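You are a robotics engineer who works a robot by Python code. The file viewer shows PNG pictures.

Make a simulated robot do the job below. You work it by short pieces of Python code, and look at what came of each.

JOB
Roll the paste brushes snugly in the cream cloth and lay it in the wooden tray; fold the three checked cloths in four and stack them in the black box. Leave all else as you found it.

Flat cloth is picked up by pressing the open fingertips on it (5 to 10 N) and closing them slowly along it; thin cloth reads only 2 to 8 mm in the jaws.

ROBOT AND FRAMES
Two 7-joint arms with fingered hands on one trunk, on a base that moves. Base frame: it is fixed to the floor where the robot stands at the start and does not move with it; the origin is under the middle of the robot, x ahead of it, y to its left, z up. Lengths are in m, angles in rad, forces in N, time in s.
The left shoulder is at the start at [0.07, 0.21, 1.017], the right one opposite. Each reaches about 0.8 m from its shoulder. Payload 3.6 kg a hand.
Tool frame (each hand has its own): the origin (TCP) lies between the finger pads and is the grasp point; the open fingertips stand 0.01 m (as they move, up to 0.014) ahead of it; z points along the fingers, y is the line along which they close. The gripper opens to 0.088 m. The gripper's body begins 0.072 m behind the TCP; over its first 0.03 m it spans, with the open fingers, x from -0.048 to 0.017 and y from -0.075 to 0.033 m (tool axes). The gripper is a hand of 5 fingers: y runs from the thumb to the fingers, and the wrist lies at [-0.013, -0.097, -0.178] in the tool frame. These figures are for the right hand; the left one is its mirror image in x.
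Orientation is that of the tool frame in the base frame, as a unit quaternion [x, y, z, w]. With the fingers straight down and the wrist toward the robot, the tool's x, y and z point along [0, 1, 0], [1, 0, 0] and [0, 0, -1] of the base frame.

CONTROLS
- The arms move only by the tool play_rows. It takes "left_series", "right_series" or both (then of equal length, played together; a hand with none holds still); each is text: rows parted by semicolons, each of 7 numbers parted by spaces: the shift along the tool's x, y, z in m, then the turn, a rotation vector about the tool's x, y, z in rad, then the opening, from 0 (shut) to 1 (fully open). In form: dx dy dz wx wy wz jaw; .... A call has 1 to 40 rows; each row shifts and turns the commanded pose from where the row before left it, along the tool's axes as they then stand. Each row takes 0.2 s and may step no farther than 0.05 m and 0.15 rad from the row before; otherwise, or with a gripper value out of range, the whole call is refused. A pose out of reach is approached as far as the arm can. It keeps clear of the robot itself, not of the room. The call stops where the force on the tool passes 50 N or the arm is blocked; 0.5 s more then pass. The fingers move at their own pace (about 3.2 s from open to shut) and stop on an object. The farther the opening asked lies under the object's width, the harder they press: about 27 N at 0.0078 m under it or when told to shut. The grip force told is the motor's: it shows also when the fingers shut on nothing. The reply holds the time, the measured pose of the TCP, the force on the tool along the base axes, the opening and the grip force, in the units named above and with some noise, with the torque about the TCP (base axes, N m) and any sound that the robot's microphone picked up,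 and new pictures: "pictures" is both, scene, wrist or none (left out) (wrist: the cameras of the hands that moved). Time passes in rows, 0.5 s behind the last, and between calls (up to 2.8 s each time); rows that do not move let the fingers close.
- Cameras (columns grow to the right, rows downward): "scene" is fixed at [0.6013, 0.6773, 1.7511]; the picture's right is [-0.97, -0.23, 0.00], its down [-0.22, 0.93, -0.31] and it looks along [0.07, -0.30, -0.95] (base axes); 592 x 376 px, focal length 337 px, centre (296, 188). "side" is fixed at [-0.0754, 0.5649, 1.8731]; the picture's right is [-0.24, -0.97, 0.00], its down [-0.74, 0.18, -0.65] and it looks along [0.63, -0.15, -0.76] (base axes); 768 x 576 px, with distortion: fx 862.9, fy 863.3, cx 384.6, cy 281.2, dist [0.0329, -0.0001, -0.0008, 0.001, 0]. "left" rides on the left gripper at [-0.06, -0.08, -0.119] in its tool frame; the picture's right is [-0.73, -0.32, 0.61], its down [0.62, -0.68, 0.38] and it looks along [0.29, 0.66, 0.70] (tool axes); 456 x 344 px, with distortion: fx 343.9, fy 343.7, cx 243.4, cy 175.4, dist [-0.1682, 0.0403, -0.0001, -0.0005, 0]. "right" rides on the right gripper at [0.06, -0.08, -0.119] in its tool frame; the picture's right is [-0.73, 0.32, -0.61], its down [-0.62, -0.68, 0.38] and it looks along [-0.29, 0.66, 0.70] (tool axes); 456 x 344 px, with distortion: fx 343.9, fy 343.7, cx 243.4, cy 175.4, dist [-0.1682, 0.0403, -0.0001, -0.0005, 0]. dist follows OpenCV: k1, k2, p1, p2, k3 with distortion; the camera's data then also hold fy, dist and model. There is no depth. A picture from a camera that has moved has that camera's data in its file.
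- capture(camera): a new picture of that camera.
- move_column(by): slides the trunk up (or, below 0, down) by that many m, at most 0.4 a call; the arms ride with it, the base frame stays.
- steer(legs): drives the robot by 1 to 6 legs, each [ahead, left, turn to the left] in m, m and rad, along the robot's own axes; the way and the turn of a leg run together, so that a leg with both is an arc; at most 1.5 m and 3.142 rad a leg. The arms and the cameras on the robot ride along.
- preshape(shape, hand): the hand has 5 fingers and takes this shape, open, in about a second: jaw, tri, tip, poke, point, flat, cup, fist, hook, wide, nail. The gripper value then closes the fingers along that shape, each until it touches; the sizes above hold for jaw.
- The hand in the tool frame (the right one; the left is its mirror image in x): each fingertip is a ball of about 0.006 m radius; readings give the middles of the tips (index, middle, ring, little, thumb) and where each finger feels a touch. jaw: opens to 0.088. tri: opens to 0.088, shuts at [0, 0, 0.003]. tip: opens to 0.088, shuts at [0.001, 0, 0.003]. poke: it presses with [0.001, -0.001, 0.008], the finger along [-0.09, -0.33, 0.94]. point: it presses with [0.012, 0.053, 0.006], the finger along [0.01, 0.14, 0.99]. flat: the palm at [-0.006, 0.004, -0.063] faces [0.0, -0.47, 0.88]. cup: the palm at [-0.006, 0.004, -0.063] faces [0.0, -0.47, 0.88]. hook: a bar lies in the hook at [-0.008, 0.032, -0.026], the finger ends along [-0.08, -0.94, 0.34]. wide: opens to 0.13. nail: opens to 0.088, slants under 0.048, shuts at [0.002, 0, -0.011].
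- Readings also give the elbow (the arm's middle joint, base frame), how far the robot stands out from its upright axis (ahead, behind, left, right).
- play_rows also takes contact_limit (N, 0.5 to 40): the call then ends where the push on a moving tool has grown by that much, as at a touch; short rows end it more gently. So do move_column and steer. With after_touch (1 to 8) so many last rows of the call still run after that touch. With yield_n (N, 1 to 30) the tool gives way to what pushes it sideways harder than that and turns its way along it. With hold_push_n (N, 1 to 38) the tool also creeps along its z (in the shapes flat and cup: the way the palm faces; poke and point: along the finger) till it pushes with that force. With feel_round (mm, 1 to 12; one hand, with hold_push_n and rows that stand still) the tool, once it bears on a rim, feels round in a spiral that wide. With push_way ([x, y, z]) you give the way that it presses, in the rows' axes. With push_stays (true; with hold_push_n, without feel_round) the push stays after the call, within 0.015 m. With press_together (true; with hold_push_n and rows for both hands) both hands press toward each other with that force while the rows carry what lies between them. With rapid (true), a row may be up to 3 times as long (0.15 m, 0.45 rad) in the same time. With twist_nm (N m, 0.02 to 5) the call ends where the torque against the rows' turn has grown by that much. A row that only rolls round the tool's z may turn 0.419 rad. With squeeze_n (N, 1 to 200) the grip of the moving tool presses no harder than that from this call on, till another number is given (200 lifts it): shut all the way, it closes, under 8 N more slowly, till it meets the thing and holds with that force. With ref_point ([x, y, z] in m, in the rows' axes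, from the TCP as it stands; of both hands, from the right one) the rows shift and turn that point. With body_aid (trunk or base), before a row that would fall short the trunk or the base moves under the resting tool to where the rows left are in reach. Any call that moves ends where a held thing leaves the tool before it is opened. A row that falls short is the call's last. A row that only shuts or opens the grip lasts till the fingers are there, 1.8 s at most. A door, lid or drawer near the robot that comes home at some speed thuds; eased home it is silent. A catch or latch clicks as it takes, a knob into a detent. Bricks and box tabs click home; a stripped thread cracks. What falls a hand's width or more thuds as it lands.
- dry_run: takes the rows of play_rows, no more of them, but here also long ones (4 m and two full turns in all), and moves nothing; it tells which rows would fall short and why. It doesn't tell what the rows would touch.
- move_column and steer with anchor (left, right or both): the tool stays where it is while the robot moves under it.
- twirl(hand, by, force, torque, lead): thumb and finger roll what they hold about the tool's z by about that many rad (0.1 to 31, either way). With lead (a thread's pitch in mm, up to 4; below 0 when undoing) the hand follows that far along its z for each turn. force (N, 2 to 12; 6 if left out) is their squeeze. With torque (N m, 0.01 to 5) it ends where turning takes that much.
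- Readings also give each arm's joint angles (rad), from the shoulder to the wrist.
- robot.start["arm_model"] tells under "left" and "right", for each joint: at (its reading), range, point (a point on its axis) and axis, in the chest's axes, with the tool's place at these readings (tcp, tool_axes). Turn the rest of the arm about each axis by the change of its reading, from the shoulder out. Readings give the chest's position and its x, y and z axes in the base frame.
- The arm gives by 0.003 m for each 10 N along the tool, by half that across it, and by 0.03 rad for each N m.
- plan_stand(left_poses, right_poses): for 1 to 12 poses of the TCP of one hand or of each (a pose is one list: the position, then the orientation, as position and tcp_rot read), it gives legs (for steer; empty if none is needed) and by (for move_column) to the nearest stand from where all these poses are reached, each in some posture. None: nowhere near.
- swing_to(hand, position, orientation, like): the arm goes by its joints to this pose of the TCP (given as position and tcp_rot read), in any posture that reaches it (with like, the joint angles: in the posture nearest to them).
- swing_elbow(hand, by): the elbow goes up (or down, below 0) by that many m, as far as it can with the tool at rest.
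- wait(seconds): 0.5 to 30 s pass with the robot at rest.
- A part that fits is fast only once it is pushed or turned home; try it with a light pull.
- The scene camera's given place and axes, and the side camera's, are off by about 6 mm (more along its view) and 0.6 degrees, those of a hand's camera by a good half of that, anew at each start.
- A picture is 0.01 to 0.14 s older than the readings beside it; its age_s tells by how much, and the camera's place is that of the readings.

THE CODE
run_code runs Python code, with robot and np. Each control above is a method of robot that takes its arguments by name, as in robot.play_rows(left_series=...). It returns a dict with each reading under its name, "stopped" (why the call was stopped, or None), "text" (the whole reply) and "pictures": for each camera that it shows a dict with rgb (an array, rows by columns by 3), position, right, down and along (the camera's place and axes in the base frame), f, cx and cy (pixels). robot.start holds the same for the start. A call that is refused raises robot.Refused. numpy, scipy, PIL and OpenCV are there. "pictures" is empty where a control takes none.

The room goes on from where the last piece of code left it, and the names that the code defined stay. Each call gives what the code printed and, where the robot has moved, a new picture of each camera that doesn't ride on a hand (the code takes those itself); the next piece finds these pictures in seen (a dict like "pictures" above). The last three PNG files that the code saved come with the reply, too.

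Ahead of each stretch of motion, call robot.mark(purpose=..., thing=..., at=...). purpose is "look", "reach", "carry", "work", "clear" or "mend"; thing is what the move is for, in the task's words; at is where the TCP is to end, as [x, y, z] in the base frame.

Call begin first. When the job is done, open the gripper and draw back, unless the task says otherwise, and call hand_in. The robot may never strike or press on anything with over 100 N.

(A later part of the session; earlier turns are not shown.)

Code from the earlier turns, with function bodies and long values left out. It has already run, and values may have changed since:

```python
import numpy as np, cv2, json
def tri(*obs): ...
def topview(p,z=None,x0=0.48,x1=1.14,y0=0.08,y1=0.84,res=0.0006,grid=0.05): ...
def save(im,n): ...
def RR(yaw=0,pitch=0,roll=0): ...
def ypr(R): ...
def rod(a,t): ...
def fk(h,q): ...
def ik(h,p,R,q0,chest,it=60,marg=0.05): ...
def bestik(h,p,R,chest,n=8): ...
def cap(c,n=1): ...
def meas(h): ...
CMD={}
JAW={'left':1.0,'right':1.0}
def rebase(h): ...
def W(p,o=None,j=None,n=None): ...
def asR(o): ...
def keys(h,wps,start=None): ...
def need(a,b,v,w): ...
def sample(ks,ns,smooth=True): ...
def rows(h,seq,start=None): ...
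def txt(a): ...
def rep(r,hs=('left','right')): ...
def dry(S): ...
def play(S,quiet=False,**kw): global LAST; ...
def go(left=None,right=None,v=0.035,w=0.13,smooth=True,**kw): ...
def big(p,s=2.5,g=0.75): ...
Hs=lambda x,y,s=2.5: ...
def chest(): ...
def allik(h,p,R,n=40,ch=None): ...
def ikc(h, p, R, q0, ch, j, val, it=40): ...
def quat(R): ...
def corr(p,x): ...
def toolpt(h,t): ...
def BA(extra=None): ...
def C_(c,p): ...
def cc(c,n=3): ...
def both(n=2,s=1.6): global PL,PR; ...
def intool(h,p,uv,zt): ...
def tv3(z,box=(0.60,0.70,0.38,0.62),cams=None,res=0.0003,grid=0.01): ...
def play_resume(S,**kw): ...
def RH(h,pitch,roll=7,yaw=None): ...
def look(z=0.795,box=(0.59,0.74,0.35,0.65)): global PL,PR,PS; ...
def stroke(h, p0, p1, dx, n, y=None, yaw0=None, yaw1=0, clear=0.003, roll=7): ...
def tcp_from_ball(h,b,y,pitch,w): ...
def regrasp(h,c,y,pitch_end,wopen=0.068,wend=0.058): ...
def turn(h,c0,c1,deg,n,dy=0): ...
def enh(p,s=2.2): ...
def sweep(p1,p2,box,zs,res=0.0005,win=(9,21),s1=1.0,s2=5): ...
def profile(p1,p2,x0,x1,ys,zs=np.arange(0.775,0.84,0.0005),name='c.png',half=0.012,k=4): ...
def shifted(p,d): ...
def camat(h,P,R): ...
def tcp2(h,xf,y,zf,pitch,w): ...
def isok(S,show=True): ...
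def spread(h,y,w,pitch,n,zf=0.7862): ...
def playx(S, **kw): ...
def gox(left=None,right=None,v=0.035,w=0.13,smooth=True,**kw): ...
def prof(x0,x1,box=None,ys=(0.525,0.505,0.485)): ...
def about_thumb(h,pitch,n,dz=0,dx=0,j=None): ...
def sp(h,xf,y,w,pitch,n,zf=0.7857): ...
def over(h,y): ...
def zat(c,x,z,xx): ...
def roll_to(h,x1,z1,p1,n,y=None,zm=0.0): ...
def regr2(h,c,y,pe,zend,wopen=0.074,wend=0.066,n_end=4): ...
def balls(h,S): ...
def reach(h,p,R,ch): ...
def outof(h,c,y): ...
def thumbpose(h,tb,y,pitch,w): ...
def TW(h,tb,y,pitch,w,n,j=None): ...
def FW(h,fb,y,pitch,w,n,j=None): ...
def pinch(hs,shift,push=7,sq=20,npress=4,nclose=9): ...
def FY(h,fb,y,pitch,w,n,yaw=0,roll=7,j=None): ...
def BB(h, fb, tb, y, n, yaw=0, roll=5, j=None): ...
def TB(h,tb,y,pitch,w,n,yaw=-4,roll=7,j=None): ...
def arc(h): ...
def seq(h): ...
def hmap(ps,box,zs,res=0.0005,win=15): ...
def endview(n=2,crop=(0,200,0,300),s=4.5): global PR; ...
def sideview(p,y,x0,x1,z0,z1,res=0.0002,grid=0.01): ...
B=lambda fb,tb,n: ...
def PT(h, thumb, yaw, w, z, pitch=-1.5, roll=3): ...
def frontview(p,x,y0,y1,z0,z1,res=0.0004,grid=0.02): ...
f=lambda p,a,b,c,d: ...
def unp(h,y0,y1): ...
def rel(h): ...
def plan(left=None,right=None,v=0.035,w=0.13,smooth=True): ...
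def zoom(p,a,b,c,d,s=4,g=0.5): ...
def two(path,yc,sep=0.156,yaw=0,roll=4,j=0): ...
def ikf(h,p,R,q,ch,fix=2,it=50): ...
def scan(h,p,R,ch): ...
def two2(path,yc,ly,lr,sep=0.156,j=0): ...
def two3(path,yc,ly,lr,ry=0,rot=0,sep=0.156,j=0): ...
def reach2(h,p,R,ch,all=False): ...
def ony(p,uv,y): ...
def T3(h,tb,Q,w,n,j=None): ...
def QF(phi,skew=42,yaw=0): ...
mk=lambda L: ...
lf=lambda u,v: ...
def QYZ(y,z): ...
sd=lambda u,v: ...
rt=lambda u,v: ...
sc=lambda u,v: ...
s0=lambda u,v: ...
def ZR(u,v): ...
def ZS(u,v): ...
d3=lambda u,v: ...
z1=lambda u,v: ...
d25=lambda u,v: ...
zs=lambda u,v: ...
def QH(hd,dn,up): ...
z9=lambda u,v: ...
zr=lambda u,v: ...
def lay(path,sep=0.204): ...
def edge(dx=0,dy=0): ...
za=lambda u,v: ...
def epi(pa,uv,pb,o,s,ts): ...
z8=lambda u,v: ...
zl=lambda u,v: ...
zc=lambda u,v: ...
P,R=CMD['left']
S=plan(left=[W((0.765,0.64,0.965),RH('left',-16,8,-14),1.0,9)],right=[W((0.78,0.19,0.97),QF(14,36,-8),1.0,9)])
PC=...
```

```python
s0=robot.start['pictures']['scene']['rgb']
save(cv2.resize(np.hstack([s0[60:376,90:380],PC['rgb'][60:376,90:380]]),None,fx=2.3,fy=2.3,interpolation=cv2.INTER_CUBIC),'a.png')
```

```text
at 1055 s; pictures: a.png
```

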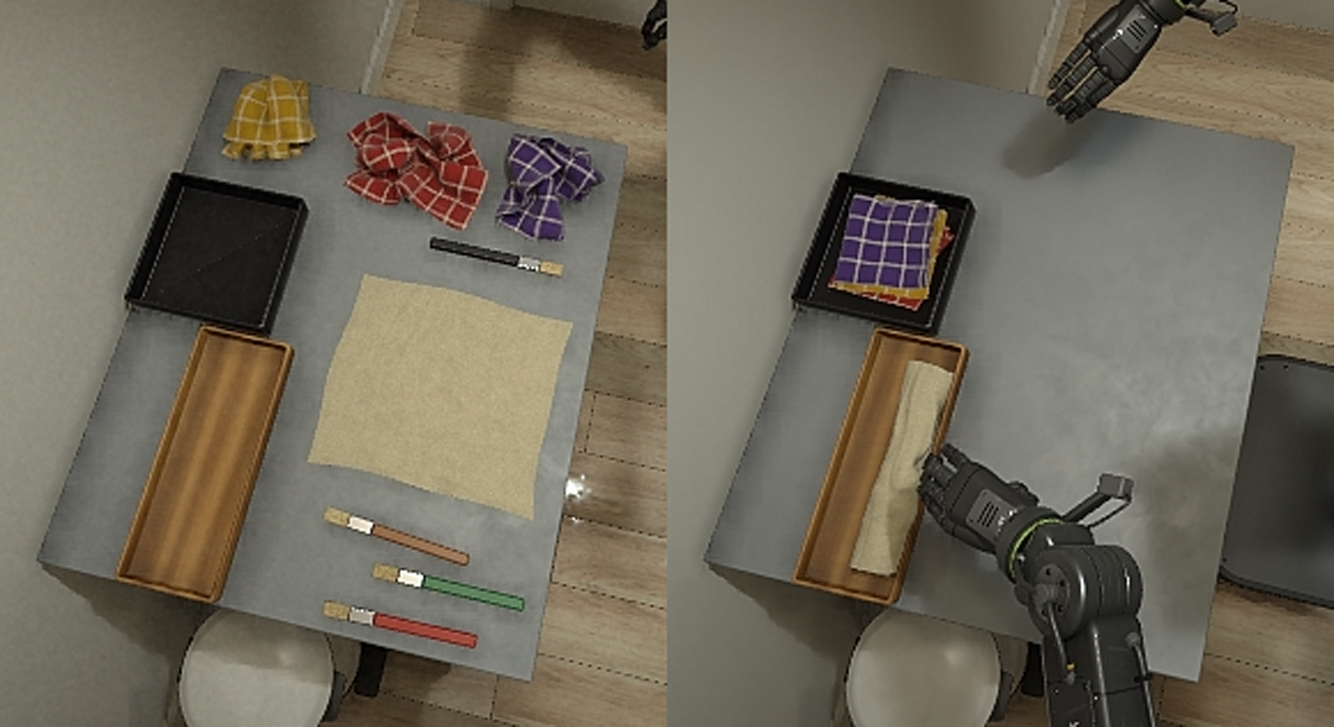

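Request:
hand_in()

```text
Handed in.
```

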